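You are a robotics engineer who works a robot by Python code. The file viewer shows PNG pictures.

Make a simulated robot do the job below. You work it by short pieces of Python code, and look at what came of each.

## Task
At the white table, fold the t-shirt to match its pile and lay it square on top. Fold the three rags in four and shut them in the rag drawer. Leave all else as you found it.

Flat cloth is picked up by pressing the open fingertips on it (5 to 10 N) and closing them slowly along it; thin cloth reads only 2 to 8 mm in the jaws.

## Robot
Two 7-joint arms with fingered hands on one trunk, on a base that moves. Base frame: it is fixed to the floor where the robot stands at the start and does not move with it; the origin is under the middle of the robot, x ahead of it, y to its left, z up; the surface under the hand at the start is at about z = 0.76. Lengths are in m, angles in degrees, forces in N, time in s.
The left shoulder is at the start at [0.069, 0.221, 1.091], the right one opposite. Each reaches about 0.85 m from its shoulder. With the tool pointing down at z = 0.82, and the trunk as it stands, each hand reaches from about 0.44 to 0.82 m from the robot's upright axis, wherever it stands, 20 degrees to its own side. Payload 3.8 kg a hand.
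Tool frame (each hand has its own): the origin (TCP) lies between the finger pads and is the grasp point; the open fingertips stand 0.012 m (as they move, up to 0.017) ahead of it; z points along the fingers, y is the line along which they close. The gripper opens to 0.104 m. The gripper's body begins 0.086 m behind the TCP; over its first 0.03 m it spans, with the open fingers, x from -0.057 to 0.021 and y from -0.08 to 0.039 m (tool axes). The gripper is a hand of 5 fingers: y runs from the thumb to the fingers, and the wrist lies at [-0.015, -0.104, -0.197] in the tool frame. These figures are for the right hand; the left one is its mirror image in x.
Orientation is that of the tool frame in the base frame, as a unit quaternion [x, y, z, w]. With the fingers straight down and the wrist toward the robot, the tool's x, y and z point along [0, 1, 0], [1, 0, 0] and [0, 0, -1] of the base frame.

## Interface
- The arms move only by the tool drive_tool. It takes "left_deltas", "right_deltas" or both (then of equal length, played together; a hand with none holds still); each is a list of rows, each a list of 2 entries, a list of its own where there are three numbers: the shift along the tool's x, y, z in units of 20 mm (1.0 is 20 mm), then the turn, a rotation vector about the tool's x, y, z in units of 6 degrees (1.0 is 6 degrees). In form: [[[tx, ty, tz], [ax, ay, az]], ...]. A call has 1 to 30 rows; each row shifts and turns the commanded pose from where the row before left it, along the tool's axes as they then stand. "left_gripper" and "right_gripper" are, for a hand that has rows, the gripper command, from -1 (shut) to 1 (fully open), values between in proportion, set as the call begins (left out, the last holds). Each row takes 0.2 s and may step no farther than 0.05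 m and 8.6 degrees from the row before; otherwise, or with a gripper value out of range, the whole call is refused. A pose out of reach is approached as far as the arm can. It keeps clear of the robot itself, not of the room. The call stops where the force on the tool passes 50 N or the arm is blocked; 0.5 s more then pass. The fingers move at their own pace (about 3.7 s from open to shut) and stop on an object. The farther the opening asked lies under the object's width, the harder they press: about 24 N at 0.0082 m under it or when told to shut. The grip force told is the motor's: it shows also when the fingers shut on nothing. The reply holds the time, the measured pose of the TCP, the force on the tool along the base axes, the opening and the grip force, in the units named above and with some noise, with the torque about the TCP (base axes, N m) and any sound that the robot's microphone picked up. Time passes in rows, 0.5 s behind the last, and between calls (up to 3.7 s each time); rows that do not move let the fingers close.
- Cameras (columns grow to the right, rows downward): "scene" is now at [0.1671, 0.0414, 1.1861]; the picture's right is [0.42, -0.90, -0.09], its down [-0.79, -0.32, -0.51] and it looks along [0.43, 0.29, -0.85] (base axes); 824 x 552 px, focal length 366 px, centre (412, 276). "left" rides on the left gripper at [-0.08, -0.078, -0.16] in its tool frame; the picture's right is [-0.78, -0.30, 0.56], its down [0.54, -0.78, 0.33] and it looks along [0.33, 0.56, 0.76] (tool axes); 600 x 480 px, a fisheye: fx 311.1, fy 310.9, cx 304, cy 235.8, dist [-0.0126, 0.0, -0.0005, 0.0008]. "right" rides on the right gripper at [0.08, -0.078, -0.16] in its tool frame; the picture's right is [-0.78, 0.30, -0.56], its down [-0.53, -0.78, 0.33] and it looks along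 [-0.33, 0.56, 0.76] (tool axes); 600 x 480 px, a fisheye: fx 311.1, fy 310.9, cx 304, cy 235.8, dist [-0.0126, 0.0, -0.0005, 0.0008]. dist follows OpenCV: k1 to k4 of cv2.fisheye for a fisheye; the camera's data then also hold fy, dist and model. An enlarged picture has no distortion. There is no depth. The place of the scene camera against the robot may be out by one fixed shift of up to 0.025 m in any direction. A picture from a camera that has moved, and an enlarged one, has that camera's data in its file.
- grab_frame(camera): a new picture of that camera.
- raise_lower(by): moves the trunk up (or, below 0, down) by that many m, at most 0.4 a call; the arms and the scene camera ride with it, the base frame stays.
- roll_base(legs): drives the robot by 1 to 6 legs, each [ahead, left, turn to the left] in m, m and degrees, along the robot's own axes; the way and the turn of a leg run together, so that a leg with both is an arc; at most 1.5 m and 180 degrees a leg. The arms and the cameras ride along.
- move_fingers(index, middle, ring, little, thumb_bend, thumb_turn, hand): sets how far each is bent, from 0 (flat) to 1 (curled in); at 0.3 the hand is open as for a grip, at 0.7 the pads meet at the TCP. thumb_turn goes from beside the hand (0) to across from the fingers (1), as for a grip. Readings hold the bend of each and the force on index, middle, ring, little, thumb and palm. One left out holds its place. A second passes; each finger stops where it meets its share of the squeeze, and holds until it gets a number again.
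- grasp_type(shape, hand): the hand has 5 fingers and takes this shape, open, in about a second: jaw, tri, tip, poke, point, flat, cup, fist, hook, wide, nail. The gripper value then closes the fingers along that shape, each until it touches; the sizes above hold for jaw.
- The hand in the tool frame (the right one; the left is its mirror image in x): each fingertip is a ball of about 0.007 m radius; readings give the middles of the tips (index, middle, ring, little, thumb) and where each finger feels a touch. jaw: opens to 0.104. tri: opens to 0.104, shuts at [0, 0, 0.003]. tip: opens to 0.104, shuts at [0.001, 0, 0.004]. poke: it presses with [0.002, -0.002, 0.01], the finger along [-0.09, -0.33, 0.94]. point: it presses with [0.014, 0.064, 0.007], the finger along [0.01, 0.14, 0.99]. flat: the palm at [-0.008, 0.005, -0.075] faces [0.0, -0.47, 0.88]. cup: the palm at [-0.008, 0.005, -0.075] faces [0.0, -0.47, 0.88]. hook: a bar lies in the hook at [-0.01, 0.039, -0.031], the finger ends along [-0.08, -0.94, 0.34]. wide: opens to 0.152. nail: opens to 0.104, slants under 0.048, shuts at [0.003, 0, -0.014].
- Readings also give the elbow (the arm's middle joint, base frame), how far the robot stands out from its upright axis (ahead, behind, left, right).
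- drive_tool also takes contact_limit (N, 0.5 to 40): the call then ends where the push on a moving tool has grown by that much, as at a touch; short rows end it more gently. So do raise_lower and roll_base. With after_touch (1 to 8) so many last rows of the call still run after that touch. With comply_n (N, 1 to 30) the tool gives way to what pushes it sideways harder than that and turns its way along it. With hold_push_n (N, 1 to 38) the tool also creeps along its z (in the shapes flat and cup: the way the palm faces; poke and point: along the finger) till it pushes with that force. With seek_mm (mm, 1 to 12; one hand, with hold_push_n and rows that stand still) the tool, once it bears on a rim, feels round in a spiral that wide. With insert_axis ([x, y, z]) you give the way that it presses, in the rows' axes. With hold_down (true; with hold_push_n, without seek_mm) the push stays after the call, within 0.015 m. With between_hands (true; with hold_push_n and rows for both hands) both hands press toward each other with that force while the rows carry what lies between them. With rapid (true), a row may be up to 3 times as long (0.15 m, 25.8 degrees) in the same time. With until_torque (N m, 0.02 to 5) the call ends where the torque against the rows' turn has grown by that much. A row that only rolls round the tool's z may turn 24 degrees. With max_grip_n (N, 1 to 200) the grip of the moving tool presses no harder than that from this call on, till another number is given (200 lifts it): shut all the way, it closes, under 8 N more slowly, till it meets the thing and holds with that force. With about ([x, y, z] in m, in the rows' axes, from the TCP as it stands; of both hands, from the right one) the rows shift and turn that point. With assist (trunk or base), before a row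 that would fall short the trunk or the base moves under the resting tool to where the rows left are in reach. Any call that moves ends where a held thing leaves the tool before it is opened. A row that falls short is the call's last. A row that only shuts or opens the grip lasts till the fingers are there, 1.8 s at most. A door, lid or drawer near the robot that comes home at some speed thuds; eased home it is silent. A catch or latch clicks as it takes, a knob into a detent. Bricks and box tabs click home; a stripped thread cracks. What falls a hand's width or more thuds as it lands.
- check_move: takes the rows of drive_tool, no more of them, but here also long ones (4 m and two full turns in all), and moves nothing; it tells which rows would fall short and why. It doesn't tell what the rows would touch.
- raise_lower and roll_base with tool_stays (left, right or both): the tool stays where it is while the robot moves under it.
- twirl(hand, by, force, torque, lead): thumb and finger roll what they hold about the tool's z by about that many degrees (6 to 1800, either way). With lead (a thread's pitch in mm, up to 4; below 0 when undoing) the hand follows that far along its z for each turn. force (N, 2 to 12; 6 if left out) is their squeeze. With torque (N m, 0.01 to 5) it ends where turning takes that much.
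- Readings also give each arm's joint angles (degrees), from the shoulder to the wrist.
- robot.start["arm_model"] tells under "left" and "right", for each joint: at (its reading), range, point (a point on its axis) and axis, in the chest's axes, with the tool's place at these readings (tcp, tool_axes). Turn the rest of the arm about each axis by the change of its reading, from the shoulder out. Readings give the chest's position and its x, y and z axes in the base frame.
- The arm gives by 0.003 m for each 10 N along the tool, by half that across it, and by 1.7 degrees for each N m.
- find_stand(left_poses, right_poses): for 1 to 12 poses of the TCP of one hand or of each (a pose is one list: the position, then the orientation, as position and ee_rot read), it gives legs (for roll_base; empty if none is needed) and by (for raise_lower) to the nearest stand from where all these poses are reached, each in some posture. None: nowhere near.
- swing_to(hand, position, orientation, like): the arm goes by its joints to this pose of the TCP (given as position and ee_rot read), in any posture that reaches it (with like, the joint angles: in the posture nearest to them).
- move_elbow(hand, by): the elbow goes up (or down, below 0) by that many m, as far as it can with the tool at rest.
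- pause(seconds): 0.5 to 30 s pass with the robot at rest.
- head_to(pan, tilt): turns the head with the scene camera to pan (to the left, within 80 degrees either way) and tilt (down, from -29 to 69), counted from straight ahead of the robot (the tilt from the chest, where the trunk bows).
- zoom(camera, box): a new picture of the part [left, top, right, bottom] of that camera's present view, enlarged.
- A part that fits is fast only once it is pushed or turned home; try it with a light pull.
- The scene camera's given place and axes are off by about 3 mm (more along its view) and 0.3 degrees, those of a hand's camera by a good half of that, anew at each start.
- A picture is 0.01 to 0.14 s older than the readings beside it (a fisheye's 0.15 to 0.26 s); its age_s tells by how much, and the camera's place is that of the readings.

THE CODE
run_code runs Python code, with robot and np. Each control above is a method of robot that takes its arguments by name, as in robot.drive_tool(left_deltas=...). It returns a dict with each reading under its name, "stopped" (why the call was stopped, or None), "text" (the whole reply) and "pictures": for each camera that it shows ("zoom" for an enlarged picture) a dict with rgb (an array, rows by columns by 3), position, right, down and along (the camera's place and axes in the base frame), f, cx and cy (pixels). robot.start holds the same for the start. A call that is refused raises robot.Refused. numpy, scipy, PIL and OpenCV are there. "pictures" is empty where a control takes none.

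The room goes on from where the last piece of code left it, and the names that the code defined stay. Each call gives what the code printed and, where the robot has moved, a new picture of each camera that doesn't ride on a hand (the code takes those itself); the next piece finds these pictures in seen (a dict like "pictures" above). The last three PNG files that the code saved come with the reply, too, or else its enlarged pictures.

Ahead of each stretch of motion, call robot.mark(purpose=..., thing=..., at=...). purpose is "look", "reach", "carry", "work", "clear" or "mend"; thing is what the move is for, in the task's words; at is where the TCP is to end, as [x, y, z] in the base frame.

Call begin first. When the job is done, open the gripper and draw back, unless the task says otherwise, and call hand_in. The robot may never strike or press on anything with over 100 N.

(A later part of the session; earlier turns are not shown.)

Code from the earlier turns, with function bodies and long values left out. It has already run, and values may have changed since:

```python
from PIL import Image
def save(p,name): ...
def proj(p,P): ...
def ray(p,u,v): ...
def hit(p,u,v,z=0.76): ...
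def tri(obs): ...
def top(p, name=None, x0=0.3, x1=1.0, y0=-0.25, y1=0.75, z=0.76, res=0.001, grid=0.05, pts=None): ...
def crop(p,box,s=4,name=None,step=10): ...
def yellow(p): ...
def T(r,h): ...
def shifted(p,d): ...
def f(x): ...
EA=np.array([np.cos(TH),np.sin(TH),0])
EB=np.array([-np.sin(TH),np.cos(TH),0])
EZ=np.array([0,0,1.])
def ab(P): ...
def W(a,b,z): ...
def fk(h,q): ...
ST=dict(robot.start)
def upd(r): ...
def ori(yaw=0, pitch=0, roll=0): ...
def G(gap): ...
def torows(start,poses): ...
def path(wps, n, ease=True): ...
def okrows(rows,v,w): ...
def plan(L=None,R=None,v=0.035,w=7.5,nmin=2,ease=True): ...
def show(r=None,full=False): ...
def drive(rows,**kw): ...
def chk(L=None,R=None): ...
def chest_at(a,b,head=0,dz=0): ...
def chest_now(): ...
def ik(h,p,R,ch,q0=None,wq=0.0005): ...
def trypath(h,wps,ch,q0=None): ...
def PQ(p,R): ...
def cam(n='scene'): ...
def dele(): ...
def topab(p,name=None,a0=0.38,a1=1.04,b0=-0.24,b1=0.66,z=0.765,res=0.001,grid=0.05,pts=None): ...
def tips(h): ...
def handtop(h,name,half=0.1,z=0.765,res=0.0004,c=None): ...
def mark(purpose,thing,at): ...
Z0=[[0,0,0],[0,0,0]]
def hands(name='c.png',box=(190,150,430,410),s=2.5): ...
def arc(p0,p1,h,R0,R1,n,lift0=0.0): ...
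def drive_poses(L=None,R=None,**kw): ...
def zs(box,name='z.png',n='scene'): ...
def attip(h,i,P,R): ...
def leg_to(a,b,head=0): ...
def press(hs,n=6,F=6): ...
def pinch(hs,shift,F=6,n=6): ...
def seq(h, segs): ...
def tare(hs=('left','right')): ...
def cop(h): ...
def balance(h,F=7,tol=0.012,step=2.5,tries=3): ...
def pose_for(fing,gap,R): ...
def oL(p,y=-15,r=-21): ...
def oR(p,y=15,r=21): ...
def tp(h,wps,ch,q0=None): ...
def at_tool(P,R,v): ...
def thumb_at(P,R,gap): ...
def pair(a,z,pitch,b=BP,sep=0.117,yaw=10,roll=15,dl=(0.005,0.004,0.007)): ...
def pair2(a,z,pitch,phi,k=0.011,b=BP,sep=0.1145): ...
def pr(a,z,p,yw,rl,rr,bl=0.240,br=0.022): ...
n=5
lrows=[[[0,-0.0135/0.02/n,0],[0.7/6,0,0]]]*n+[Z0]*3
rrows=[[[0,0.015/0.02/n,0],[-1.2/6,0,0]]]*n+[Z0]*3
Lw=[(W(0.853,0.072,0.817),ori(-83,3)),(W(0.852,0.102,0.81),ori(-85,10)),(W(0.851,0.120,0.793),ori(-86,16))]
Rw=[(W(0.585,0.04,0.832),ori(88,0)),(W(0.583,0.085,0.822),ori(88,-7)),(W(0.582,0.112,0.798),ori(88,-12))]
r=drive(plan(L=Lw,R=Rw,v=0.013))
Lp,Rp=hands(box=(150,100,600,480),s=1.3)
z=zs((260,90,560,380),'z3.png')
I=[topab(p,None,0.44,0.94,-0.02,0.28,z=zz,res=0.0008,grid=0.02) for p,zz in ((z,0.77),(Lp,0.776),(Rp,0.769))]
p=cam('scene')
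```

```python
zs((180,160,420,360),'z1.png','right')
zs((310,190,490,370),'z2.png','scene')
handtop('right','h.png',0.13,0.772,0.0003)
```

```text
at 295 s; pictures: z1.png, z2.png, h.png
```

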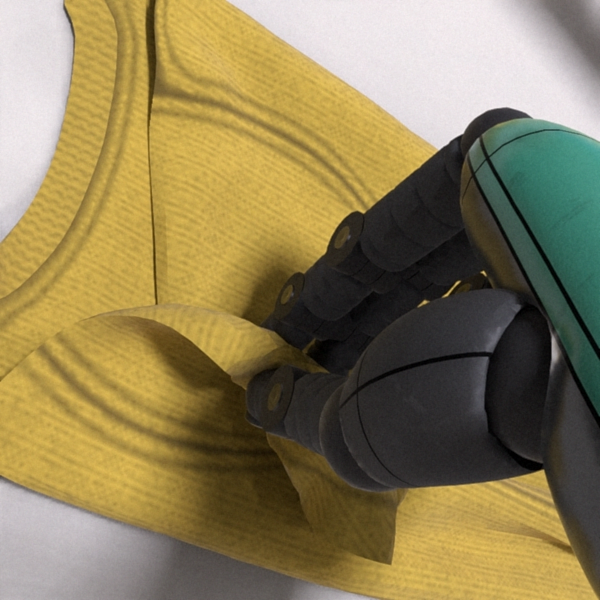

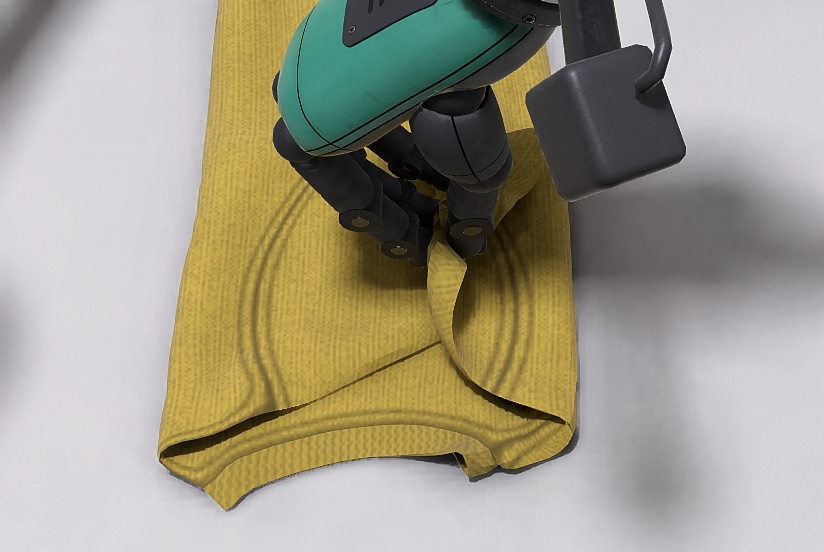

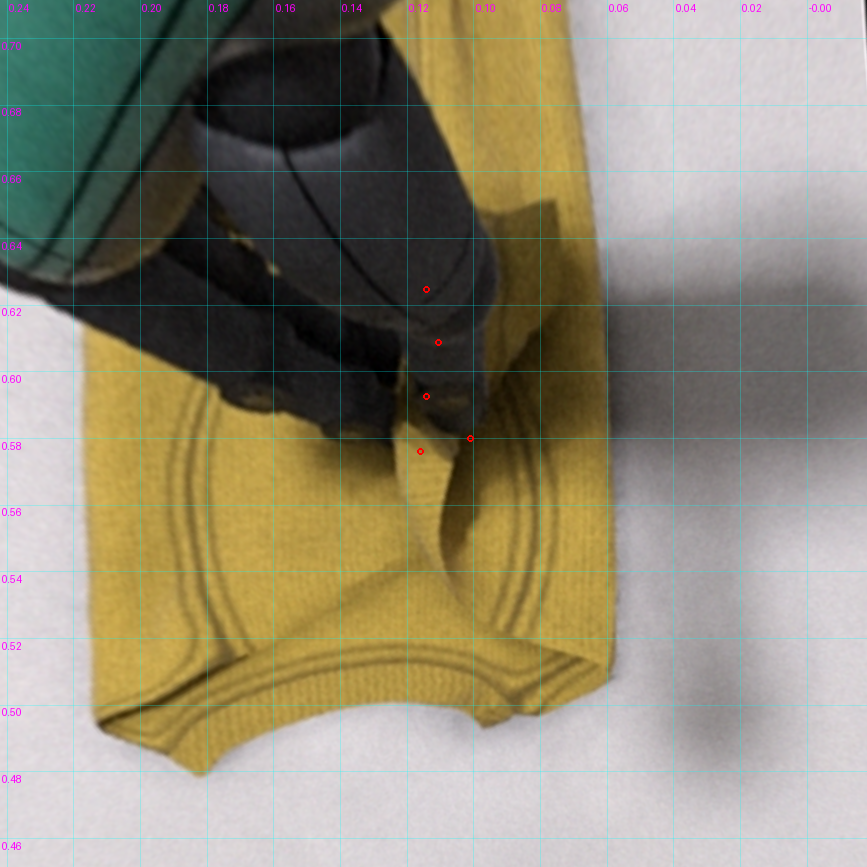

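```python
pl,Rl=T(ST,'left'); pr_,Rr=T(ST,'right')
mark('clear','t-shirt',pr_+EB*0.08+EZ*0.06)
Lp=seq('left',[([(pl+EB*0.016+EZ*0.003,Rl)],7),([(pl+EB*0.04+EZ*0.004,Rl)],3),([(pl+EB*0.06+EZ*0.012,Rl)],2),([(pl+EB*0.10+EZ*0.07-EA*0.02,Rl)],4)])
Rp=seq('right',[([(pr_+EB*0.018-EZ*0.004+EA*0.004,Rr)],7),([(pr_+EB*0.05-EZ*0.006+EA*0.012,Rr)],3),([(pr_+EB*0.085-EZ*0.004+EA*0.015,Rr)],3),([(pr_+EB*0.095+EZ*0.05+EA*0.01,Rr)],3)])
r=chk(Lp,Rp)
```

```text
every row is in reach
left fingertips at the last pose, as now bent (base frame): [[0.802, 0.285, 0.858], [0.822, 0.288, 0.857], [0.838, 0.296, 0.862], [0.852, 0.301, 0.874], [0.809, 0.299, 0.855]]
right fingertips at the last pose, as now bent (base frame): [[0.566, 0.262, 0.842], [0.583, 0.261, 0.841], [0.599, 0.259, 0.848], [0.615, 0.265, 0.859], [0.571, 0.247, 0.846]]
at 295 s; pictures: scene
```

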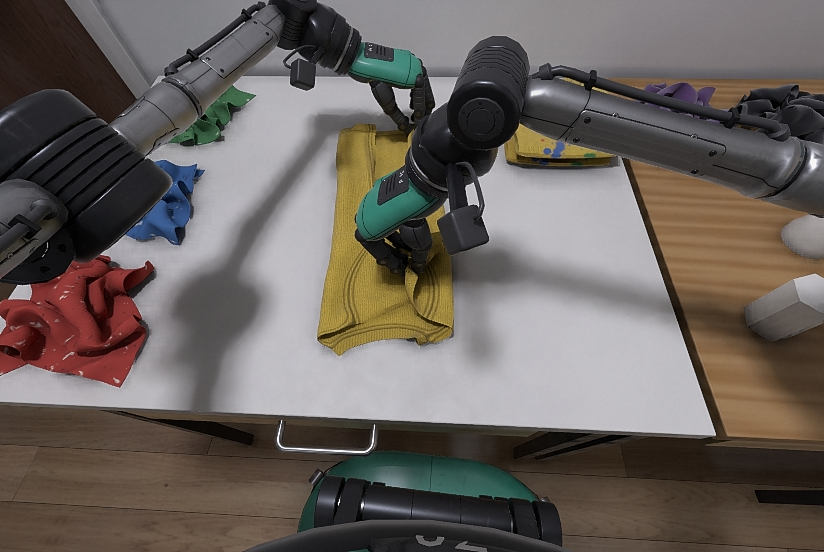

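```python
Lp=seq('left',[([(pl+EB*0.017+EZ*0.003,Rl)],7),([(pl+EB*0.034+EZ*0.007,Rl)],3)])
Rp=seq('right',[([(pr_+EB*0.018-EZ*0.003+EA*0.003,Rr)],7),([(pr_+EB*0.04-EZ*0.004+EA*0.008,Rr)],3)])
r=drive_poses(Lp,Rp,left_gripper=G(0.036),right_gripper=G(0.036)); show(r)
hands('c.png',(100,80,520,460),1.8)
zs((310,190,490,370),'z2.png','scene')
```

```text
left ab [0.852  0.1537 0.7995] rot [-12.8 -11.9  85.5] F [0.5, -0.2, 0.1] gap 0.0353 gf 0.0 ff [0.0, 0.0, 0.0, 0.0, 0.0, 0.0] q [75.9, 22.0, -51.9, 41.7, 105.6, -74.3, -79.3]
right ab [0.5892 0.1515 0.7941] rot [  9.8  -9.  -87.2] F [-0.2, -0.1, -0.4] gap 0.0357 gf 0.1 ff [0.1, 0.0, 0.1, 0.1, 0.0, 0.0] q [78.3, 18.5, -80.0, 102.6, 73.2, -72.1, -10.2]
t 297.9 base [0.1826, 0.0989, 1.9] chest [0.2114, 0.0974, 1.0991]
at 298 s; pictures: scene, c.png, z2.png
```

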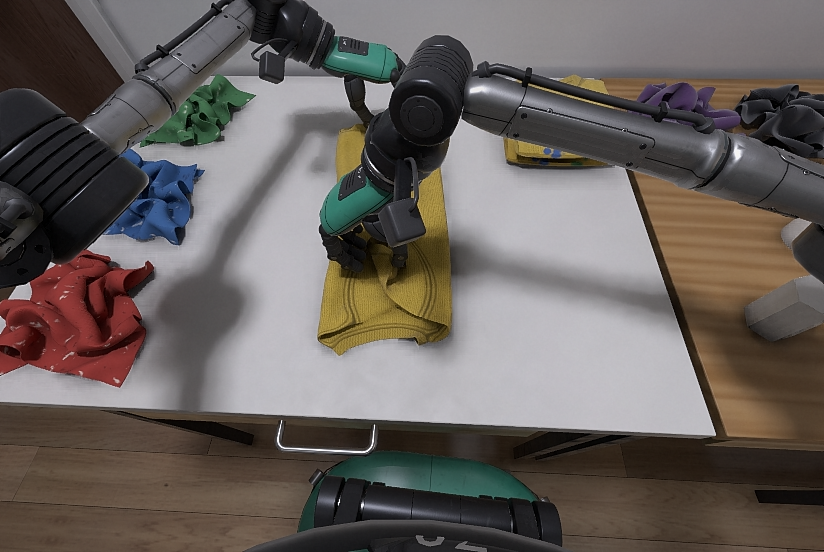

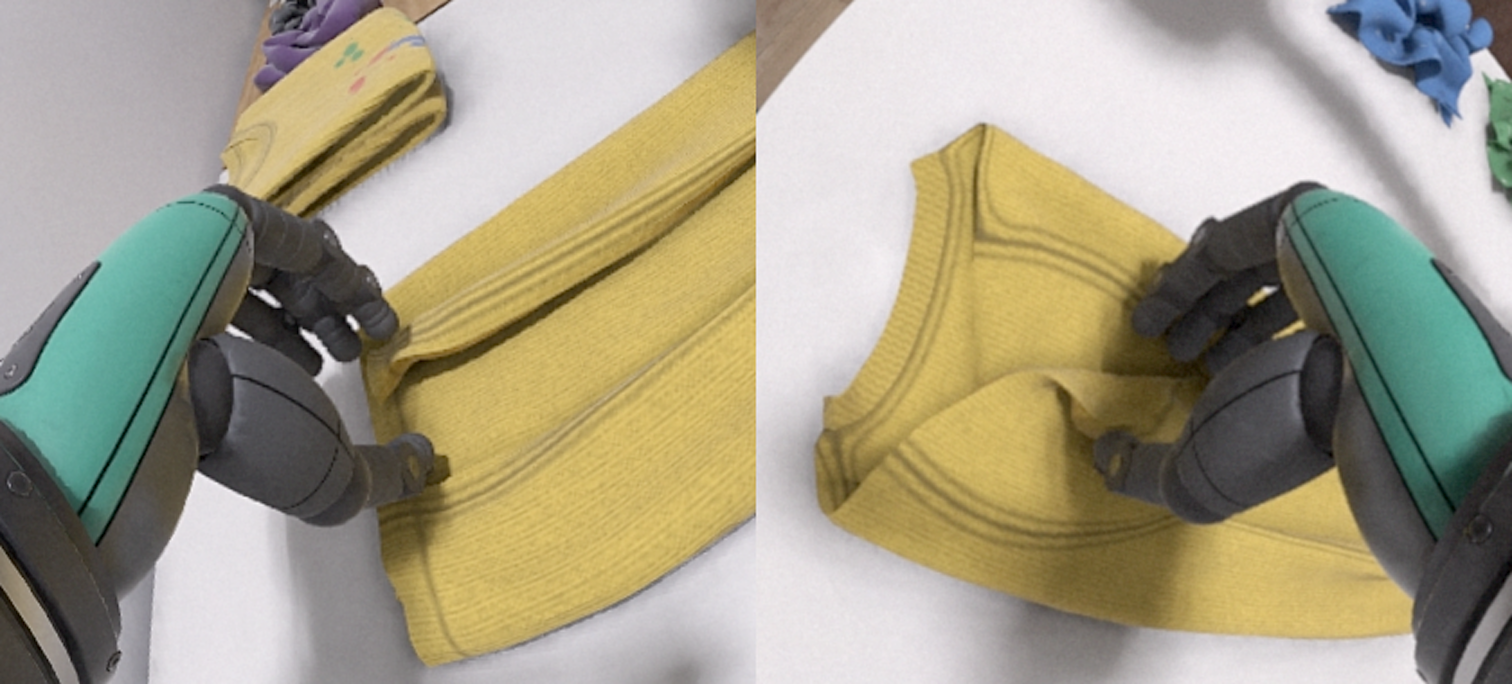

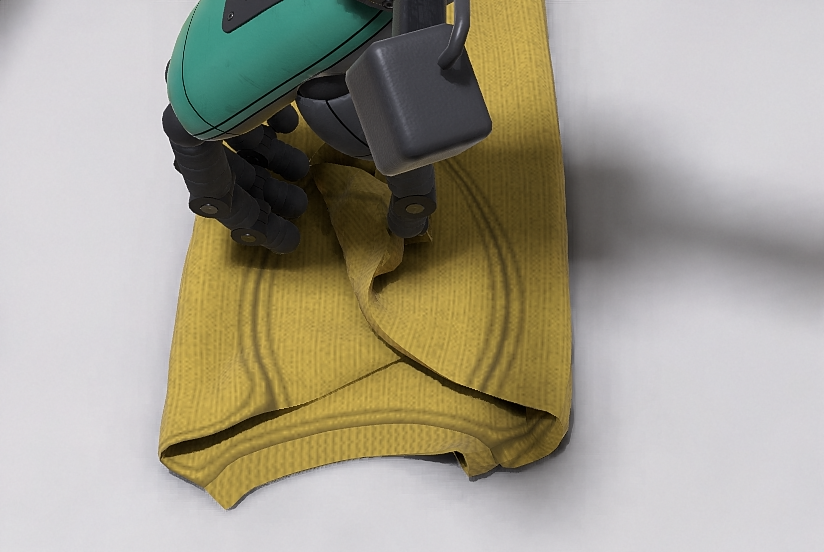

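```python
pl,Rl=T(ST,'left'); pr_,Rr=T(ST,'right')
Lp=seq('left',[([(pl+EB*0.008+EZ*0.02,Rl)],2),([(pl+EB*0.06+EZ*0.07-EA*0.02,Rl)],4)])
Rp=seq('right',[([(pr_+EB*0.045+EZ*0.003+EA*0.012,Rr)],4),([(pr_+EB*0.07+EZ*0.012+EA*0.015,Rr)],2)])
r=drive_poses(Lp,Rp); show(r)
hands('c.png',(100,80,520,460),1.8)
zs((290,190,470,370),'z2.png','scene')
```

```text
left ab [0.8319 0.2147 0.8698] rot [-12.8 -11.9  85.5] F [0.2, 0.4, 0.0] gap 0.0353 gf 0.0 ff [0.0, 0.0, 0.0, 0.0, 0.0, 0.0] q [76.7, 34.9, -50.3, 56.6, 109.2, -79.6, -71.9]
right ab [0.6044 0.222  0.8054] rot [  9.7  -9.1 -87.2] F [0.1, 0.0, -0.2] gap 0.0357 gf 0.0 ff [0.0, 0.0, 0.1, 0.0, 0.0, 0.1] q [80.3, 4.4, -79.7, 88.4, 72.7, -72.8, -10.4]
t 299.6 base [0.1826, 0.0989, 1.9] chest [0.211, 0.0975, 1.0999]
at 300 s; pictures: scene, c.png, z2.png
```

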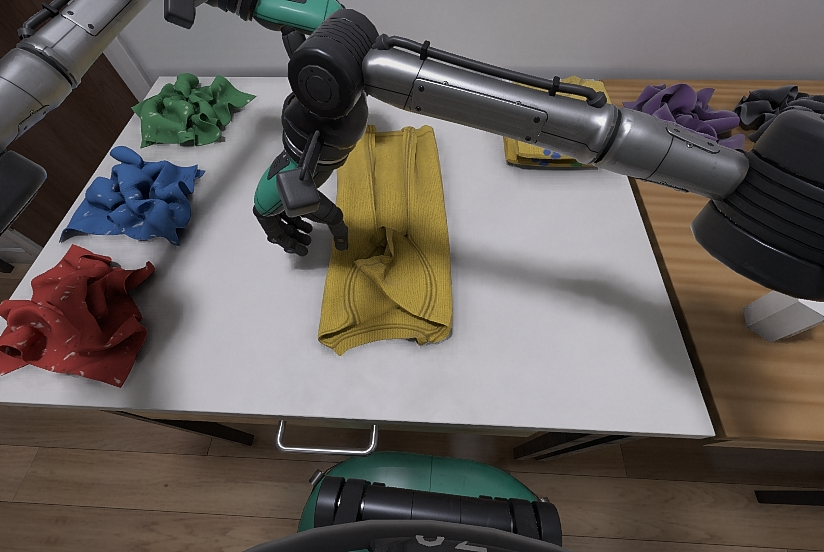

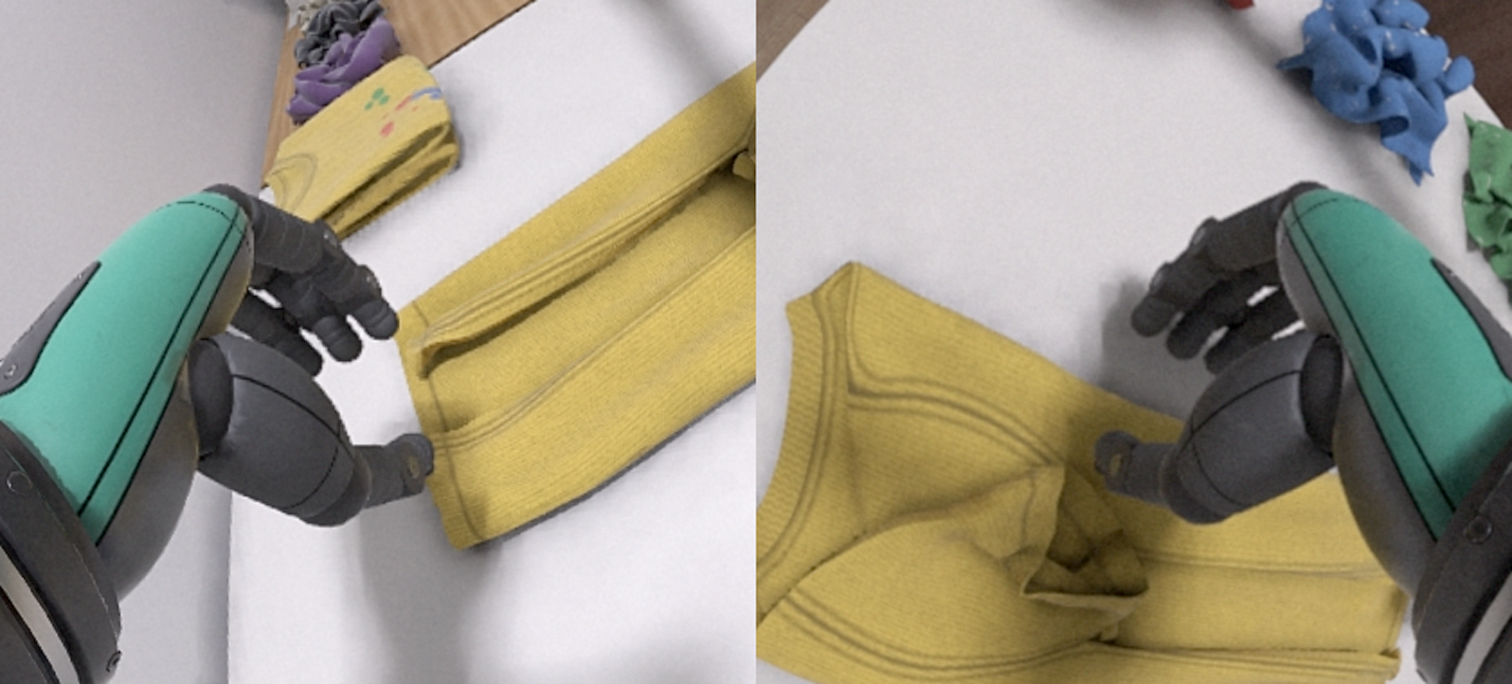

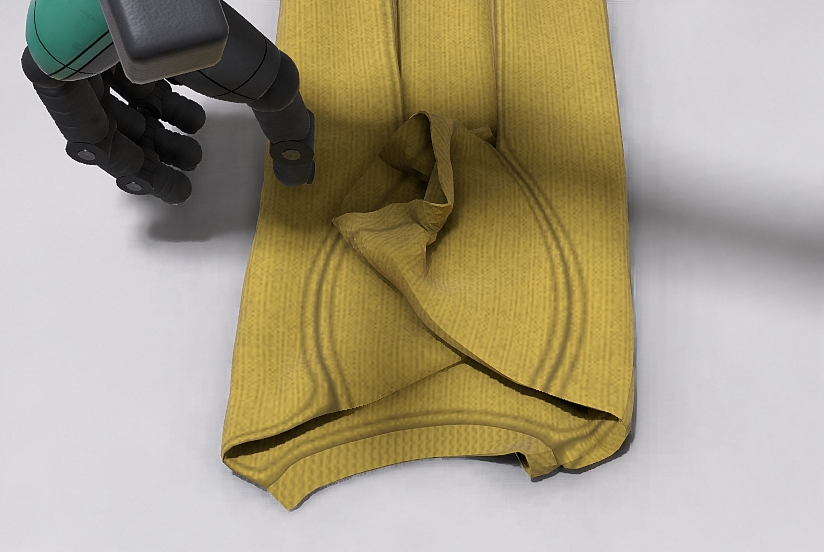

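```python
A=zs((230,320,370,460),'z1.png','right')
B=zs((345,215,425,295),'z2.png','scene')
p=cam('scene'); topab(p,'t.png',0.44,0.94,-0.05,0.35,0.77,0.0005)
```

```text
at 300 s; pictures: z1.png, z2.png, t.png
```

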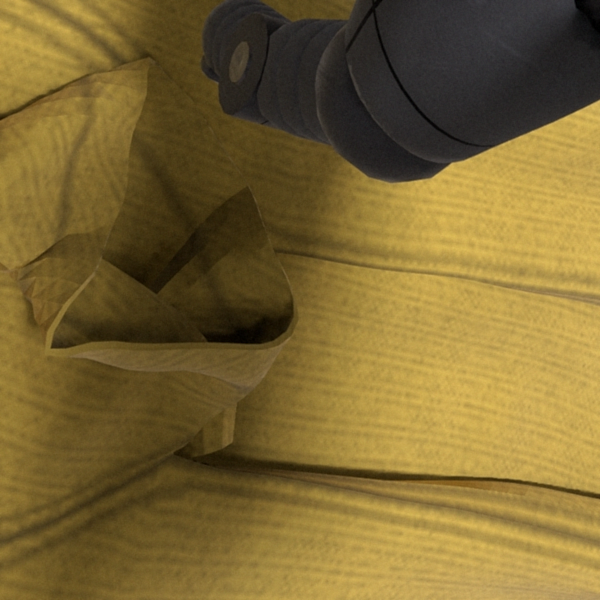

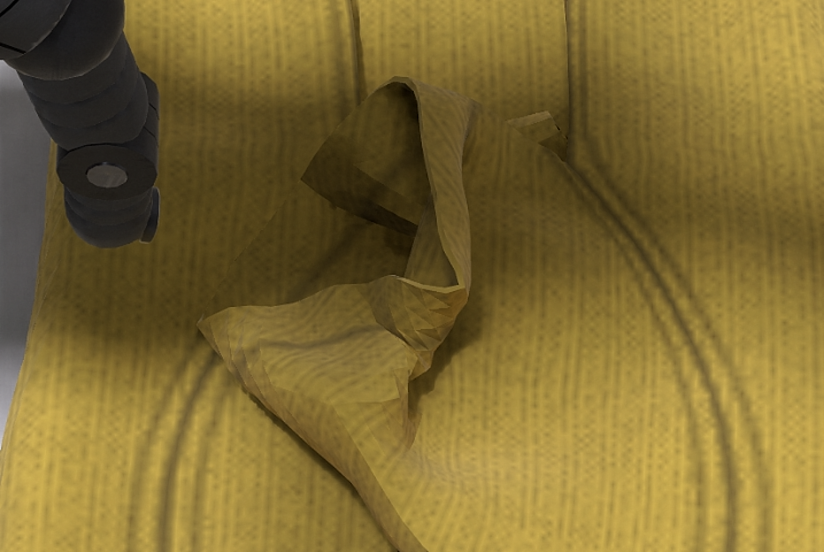

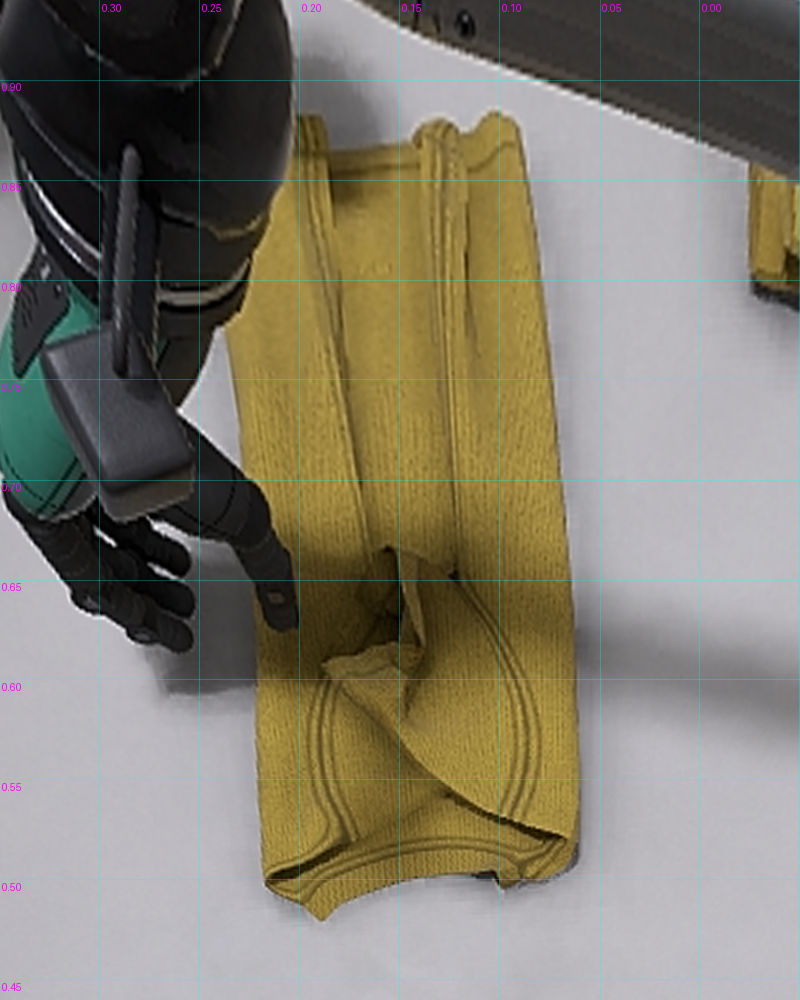

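```python
for o in [[(A,48,350),(B,465,289)],[(A,152,58),(B,198,324)],[(A,250,187),(B,301,179)],[(A,297,318),(B,402,80)],[(A,100,262),(B,398,278)]]:
    X,res=tri(o); print(np.round(ab(X),4),res)
```

```text
[0.5983 0.1356 0.7959] [0.0009 0.0009]
[0.5992 0.1865 0.7807] [0.0006 0.0006]
[0.6322 0.1708 0.7808] [0.0009 0.0009]
[0.6493 0.1519 0.7895] [0.0014 0.0014]
[0.6042 0.1493 0.789 ] [0.0016 0.0016]
at 300 s; pictures: none, as the robot has not moved
```

```python
for ba in (0.19,0.15,0.12):
    ch=chest_at(ba,0.14,0)
    for yw,ro in ((20,22),(35,15),(10,25)):
        wl=[(W(0.51,0.203,0.78),ori(-yw,10,-ro)),(W(0.68,0.21,0.91),ori(-yw,0,-ro)),(W(0.85,0.225,0.81),ori(-yw,-10,-ro))]
        wr=[(W(0.515,0.078,0.775),ori(yw,10,ro)),(W(0.68,0.085,0.91),ori(yw,0,ro)),(W(0.85,0.10,0.81),ori(yw,-10,ro))]
        print(ba,yw,ro,tp('left',wl,ch),tp('right',wr,ch))
```

```text
0.19 20 22 ['33/141', '0/121', '0/62'] ['27/141', '0/121', '0/60']
0.19 35 15 ['24/141', '0/117', '0/55'] ['18/141', '0/116', '0/52']
0.19 10 25 ['42/141', '0/125', '0/69'] ['35/141', '0/125', '0/67']
0.15 20 22 ['8/141', '0/112', '0/42'] ['2/141', '0/112', '0/39']
0.15 35 15 ['0/141', '0/107', '0/26'] ['0/140', '0/107', '0/18']
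0.15 10 25 ['17/141', '0/116', '0/51'] ['11/141', '0/116', '0/49']
0.12 20 22 ['0/139', '0/105', '5/11'] ['0/137', '0/105', '7/10']
0.12 35 15 ['0/136', '0/100', '16/10'] ['0/134', '0/99', '19/10']
0.12 10 25 ['0/141', '0/109', '0/31'] ['0/139', '0/109', '0/26']
at 300 s; pictures: none, as the robot has not moved
```

```python
pl,Rl=T(ST,'left'); pr_,Rr=T(ST,'right')
Rs=ori(88,-12,7)
def fin(a,b,z): return attip('right',1,W(a,b,z),Rs)
mark('work','t-shirt',fin(0.622,0.205,0.79)[0])
Rp=seq('right',[([fin(0.618,0.215,0.822),fin(0.616,0.14,0.826),fin(0.615,0.108,0.805),fin(0.615,0.112,0.786)],8),([fin(0.617,0.15,0.7835),fin(0.622,0.195,0.7845)],6),([fin(0.62,0.21,0.80),fin(0.61,0.20,0.835)],3)])
Lp=seq('left',[([(W(0.76,0.33,0.90),ori(-70,12,-10))],17)])
r=chk(Lp,Rp)
if 'every row' in r['text']:
    r=drive_poses(Lp,Rp); show(r)
    A=zs((200,280,400,480),'z1.png','right')
    B=zs((290,190,470,370),'z2.png','scene')
```

```text
every row is in reach
left fingertips at the last pose, as now bent (base frame): [[0.734, 0.37, 0.902], [0.749, 0.376, 0.899], [0.766, 0.383, 0.9], [0.781, 0.391, 0.91], [0.719, 0.417, 0.891]]
right fingertips at the last pose, as now bent (base frame): [[0.573, 0.252, 0.838], [0.59, 0.252, 0.836], [0.607, 0.254, 0.838], [0.623, 0.26, 0.847], [0.582, 0.201, 0.849]]
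left ab [0.7611 0.3298 0.8991] rot [ -4.6 -16.4  71. ] F [0.5, -0.1, 0.0] gap 0.0353 gf 0.1 ff [0.0, 0.1, 0.0, 0.0, 0.1, 0.1] q [68.8, 58.6, -45.7, 76.7, 116.4, -80.3, -54.9]
right ab [0.5992 0.1774 0.8451] rot [ 15.1  -3.4 -86.7] F [0.1, -0.2, -0.1] gap 0.0357 gf 0.1 ff [0.1, 0.0, 0.1, 0.0, 0.1, 0.0] q [81.9, 11.3, -74.5, 93.2, 82.5, -78.7, -10.8]
t 303.5 base [0.1826, 0.0989, 1.9] chest [0.2116, 0.0976, 1.0995]
at 304 s; pictures: scene, z1.png, z2.png
```

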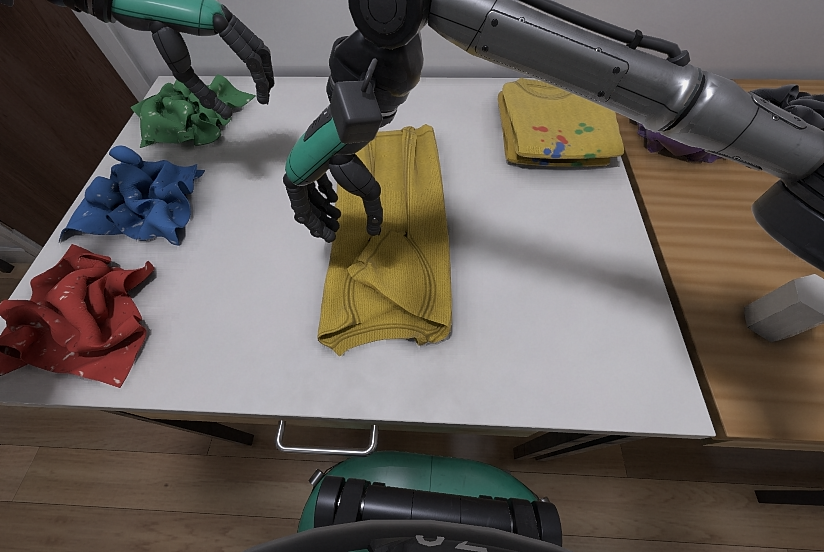

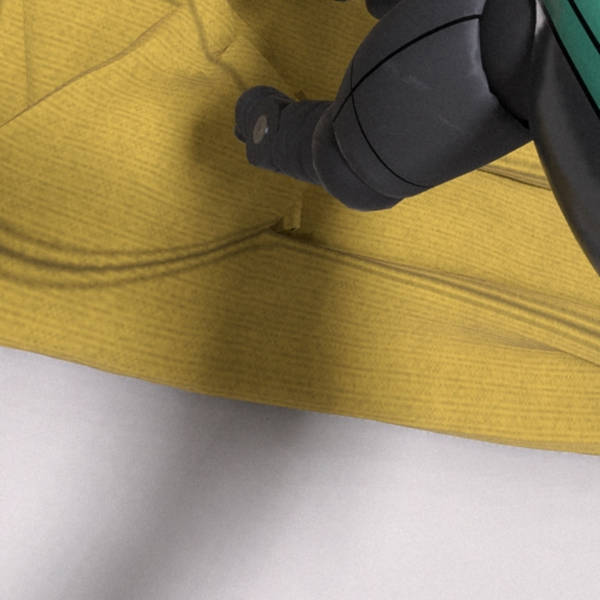

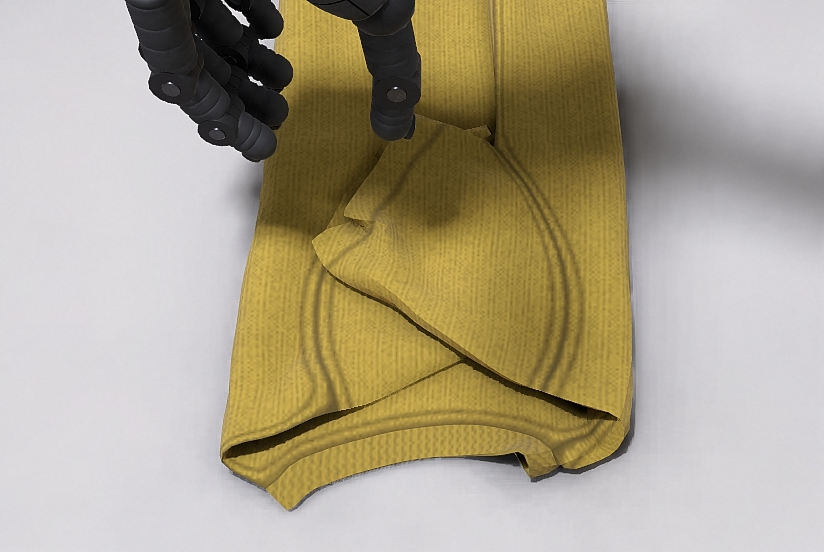

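```python
B=zs((305,290,465,380),'z2.png','scene')
topab(B,'t.png',0.45,0.58,0.03,0.25,0.767,0.0002,0.02)
A=cam('right'); topab(A,'t2.png',0.45,0.58,0.03,0.25,0.763,0.0002,0.02)
```

```text
at 304 s; pictures: z2.png, t.png, t2.png
```

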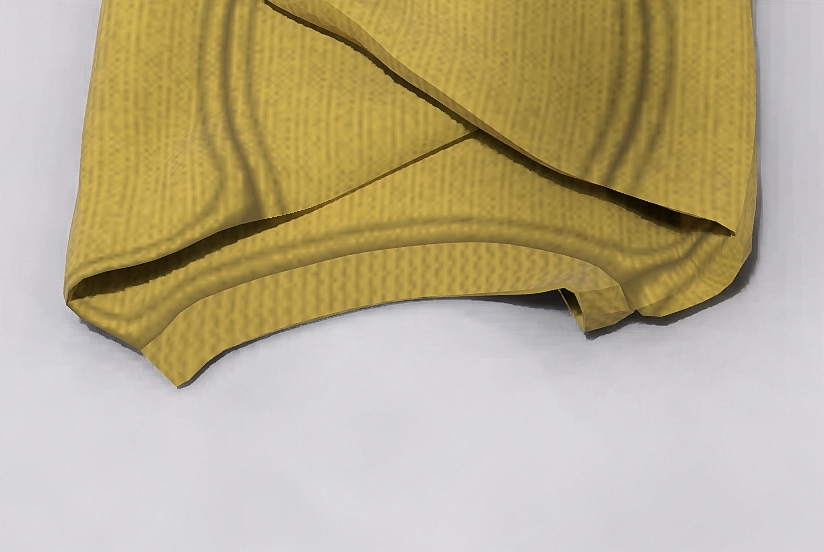

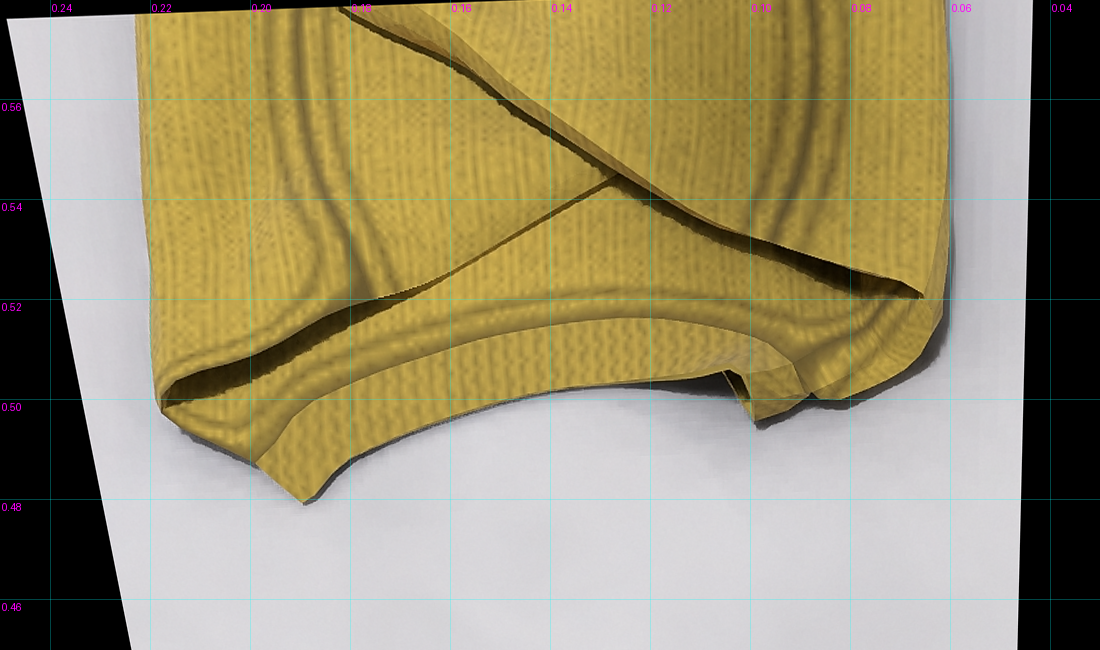

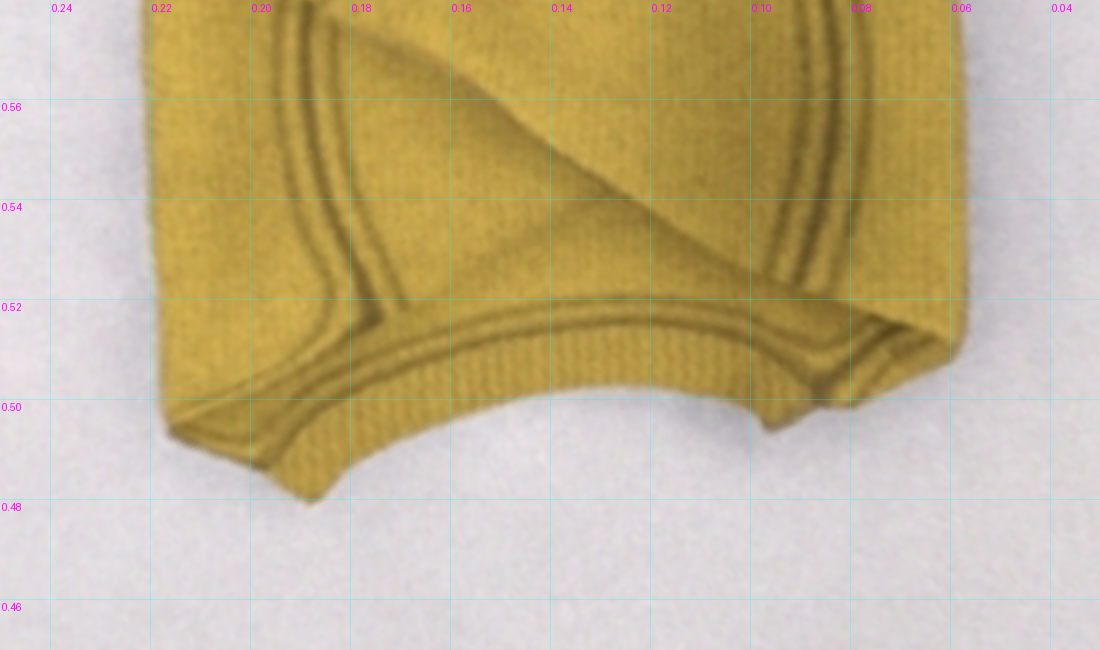

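```python
def ok2(L,R):
    kw={'left_deltas':torows(T(ST,'left'),L),'right_deltas':torows(T(ST,'right'),R)}
    return robot.check_move(**kw)['text']
for yw,ro,pt in ((20,12,12),(20,15,12),(20,18,12),(10,15,12),(10,18,0),(0,18,0),(0,21,0),(30,10,12),(30,13,12)):
    L=[(W(0.66,0.30,0.86),ori(-yw,pt,-ro)),(W(0.635,0.205,0.83),ori(-yw,pt,-ro))]
    R=[(W(0.64,0.04,0.86),ori(yw,pt,ro)),(W(0.643,0.078,0.823),ori(yw,pt,ro))]
    print(yw,ro,pt,ok2(L,R)[:150].replace('\n',' | '))
```

```text
20 12 12 every row is in reach | left fingertips at the last pose, as now bent (base frame): [[0.637, 0.247, 0.832], [0.642, 0.263, 0.829], [0.648, 0.279, 0.83],
20 15 12 every row is in reach | left fingertips at the last pose, as now bent (base frame): [[0.637, 0.247, 0.833], [0.642, 0.262, 0.828], [0.648, 0.279, 0.828]
20 18 12 every row is in reach | left fingertips at the last pose, as now bent (base frame): [[0.637, 0.247, 0.833], [0.642, 0.262, 0.828], [0.648, 0.278, 0.827]
10 15 12 every row is in reach | left fingertips at the last pose, as now bent (base frame): [[0.639, 0.251, 0.833], [0.641, 0.267, 0.828], [0.644, 0.284, 0.828]
10 18 0 every row is in reach | left fingertips at the last pose, as now bent (base frame): [[0.639, 0.251, 0.828], [0.641, 0.267, 0.823], [0.643, 0.284, 0.821]
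0 18 0 every row is in reach | left fingertips at the last pose, as now bent (base frame): [[0.64, 0.255, 0.828], [0.639, 0.271, 0.823], [0.638, 0.289, 0.821],
0 21 0 every row is in reach | left fingertips at the last pose, as now bent (base frame): [[0.64, 0.255, 0.828], [0.639, 0.271, 0.822], [0.638, 0.288, 0.82], 
30 10 12 every row is in reach | left fingertips at the last pose, as now bent (base frame): [[0.635, 0.243, 0.832], [0.642, 0.258, 0.829], [0.65, 0.274, 0.83], 
30 13 12 every row is in reach | left fingertips at the last pose, as now bent (base frame): [[0.635, 0.243, 0.832], [0.642, 0.258, 0.829], [0.651, 0.273, 0.829]
at 304 s; pictures: scene
```

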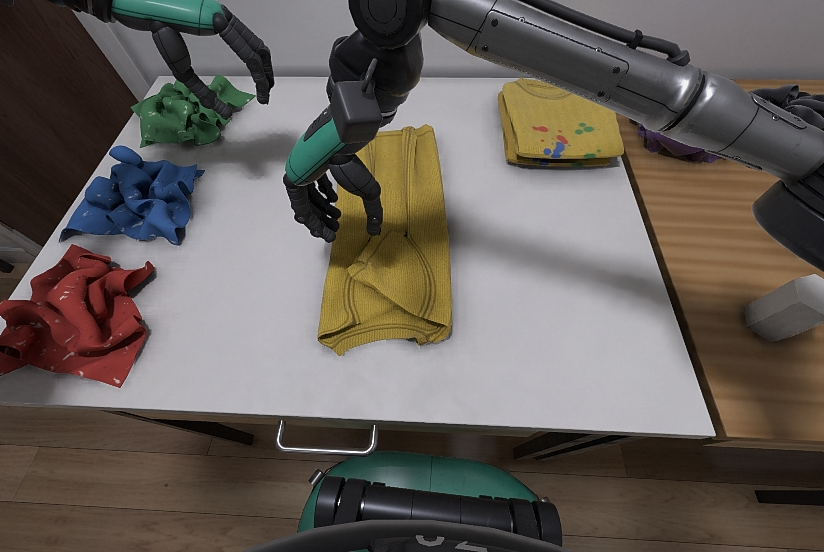

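```python
def camgap(l,r): return np.linalg.norm(l[0]+l[1].apply([-0.08,-0.078,-0.16])-r[0]-r[1].apply([0.08,-0.078,-0.16])), ab(l[0]+l[1].apply([-0.08,-0.078,-0.16]))[1]-ab(r[0]+r[1].apply([0.08,-0.078,-0.16]))[1]
for yw,ro,pt in ((0,8,0),(0,14,0),(10,10,0),(20,8,12),(20,12,12),(15,15,0),(10,15,-8)):
    L=[(W(0.66,0.30,0.86),ori(-yw,pt,-ro)),(W(0.635,0.205,0.83),ori(-yw,pt,-ro))]
    R=[(W(0.64,0.04,0.86),ori(yw,pt,ro)),(W(0.643,0.078,0.823),ori(yw,pt,ro))]
    print(yw,ro,pt,np.round(camgap(L[-1],R[-1]),3),ok2(L,R)[:200].replace('\n',' | '))
B=zs((330,110,450,170),'z2.png','scene')
topab(B,'t.png',0.80,0.92,0.05,0.28,0.767,0.0002,0.02)
A=cam('left'); topab(A,'t2.png',0.60,0.92,0.03,0.28,0.770,0.0004,0.02)
```

```text
0 8 0 [0.017 0.013] every row is in reach | left fingertips at the last pose, as now bent (base frame): [[0.64, 0.256, 0.827], [0.639, 0.272, 0.824], [0.638, 0.29, 0.826], [0.638, 0.306, 0.837], [0.589, 0.257, 0.827]] | righ
0 14 0 [0.05  0.049] every row is in reach | left fingertips at the last pose, as now bent (base frame): [[0.64, 0.255, 0.827], [0.639, 0.272, 0.823], [0.638, 0.289, 0.823], [0.638, 0.307, 0.832], [0.589, 0.257, 0.827]] | rig
10 10 0 [0.055 0.054] every row is in reach | left fingertips at the last pose, as now bent (base frame): [[0.639, 0.251, 0.827], [0.641, 0.268, 0.824], [0.643, 0.285, 0.825], [0.646, 0.302, 0.835], [0.589, 0.261, 0.827]] | ri
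20 8 12 [0.097 0.096] every row is in reach | left fingertips at the last pose, as now bent (base frame): [[0.637, 0.247, 0.832], [0.642, 0.263, 0.83], [0.647, 0.28, 0.831], [0.65, 0.296, 0.842], [0.591, 0.266, 0.822]] | right
20 12 12 [0.12  0.119] every row is in reach | left fingertips at the last pose, as now bent (base frame): [[0.637, 0.247, 0.832], [0.642, 0.263, 0.829], [0.648, 0.279, 0.83], [0.651, 0.296, 0.839], [0.591, 0.266, 0.822]] | rig
15 15 0 [0.099 0.098] every row is in reach | left fingertips at the last pose, as now bent (base frame): [[0.638, 0.249, 0.827], [0.641, 0.265, 0.823], [0.645, 0.282, 0.823], [0.649, 0.299, 0.831], [0.589, 0.263, 0.827]] | ri
10 15 -8 [0.075 0.075] every row is in reach | left fingertips at the last pose, as now bent (base frame): [[0.639, 0.251, 0.824], [0.639, 0.267, 0.82], [0.642, 0.285, 0.819], [0.645, 0.302, 0.828], [0.589, 0.261, 0.831]] | rig
at 304 s; pictures: scene, z2.png, t.png, t2.png
```

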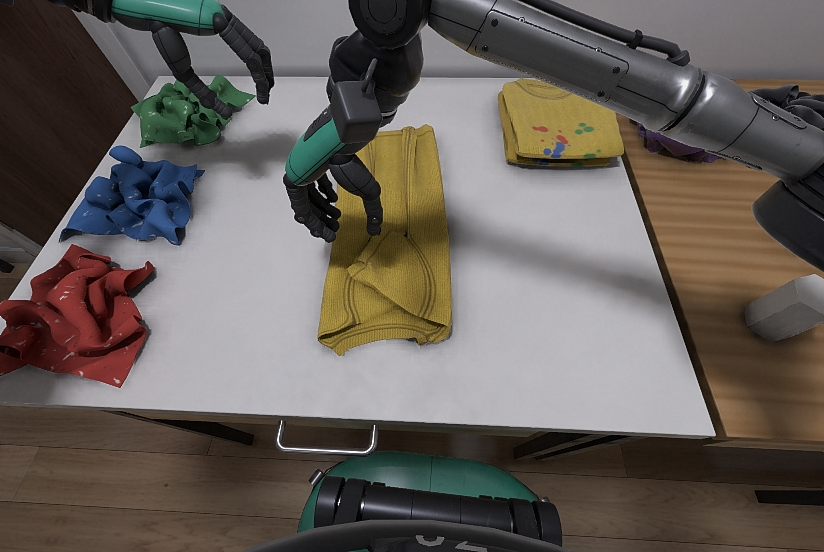

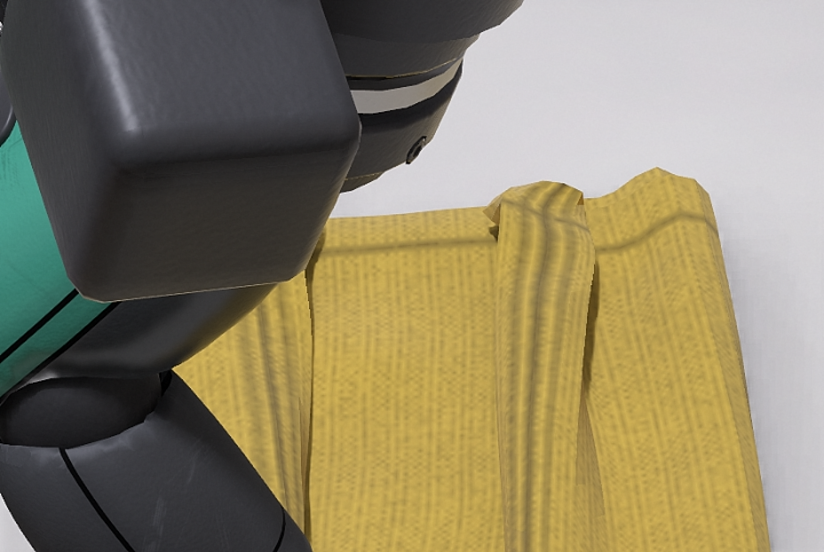

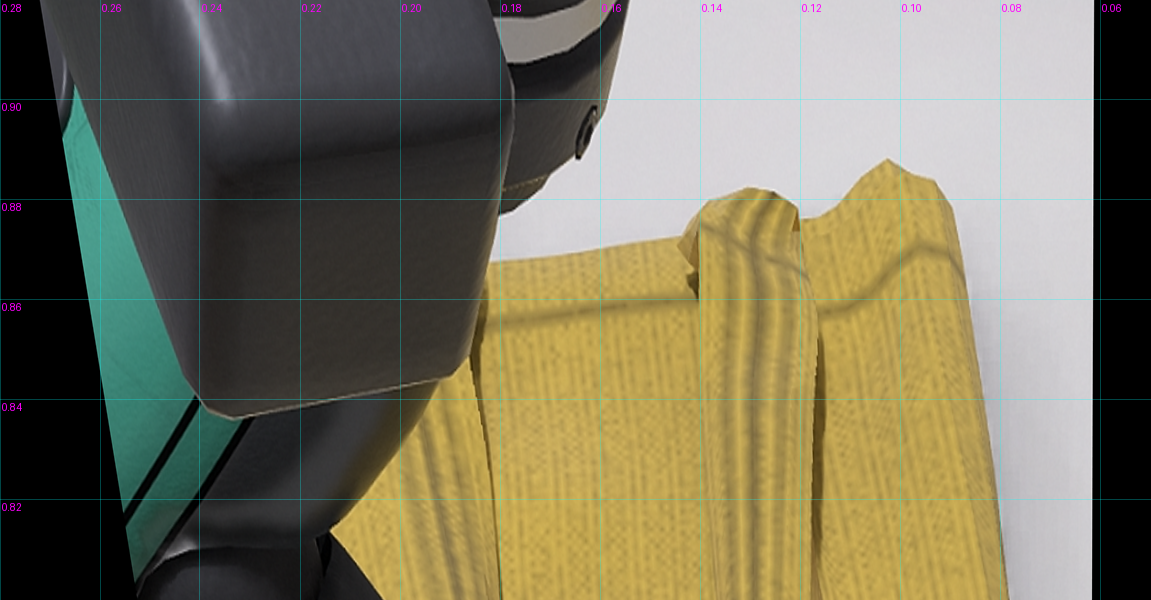

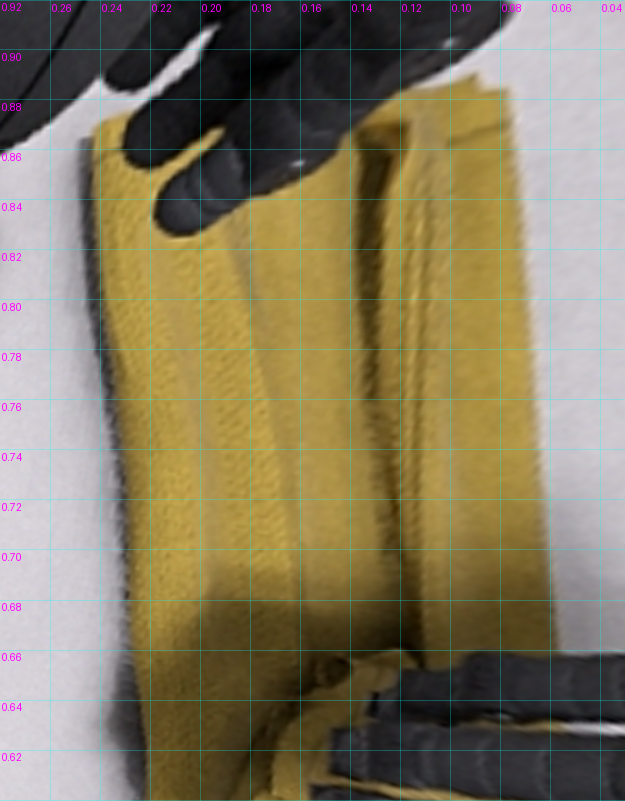

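```python
DL=np.array([0.005,0.005,0.007])
def Wl(a,b,z): return W(a+DL[0],b+DL[1],z+DL[2])
Rgl=ori(-20,13,-12); Rgr=ori(20,13,12); gp=0.032
gl=thumb_at(Wl(0.478,0.208,0.7655),Rgl,gp); gr=thumb_at(W(0.489,0.070,0.7655),Rgr,gp)
print(ab(gl[0]),ab(gr[0]),camgap(gl,gr))
el=(Wl(0.843,0.224,0.80),ori(-14,-8,-21)); er=(W(0.853,0.102,0.80),ori(14,-8,21)); print(camgap(el,er))
for ba in (0.15,0.14,0.13,0.12):
    ch=chest_at(ba,0.145,0); print(ba,tp('left',[gl,el],ch),tp('right',[gr,er],ch))
```

```text
[0.50365203 0.20614704 0.78053311] [0.50965203 0.07685296 0.77353311] (np.float64(0.12372131143053494), np.float64(0.12337731923693032))
(np.float64(0.11903023589931297), np.float64(0.11871898356305993))
0.15 ['27/141', '0/53'] ['20/141', '0/47']
0.14 ['20/141', '0/47'] ['13/141', '0/41']
0.13 ['13/141', '0/41'] ['6/141', '0/33']
0.12 ['6/141', '0/33'] ['0/141', '0/21']
at 304 s; pictures: none, as the robot has not moved
```

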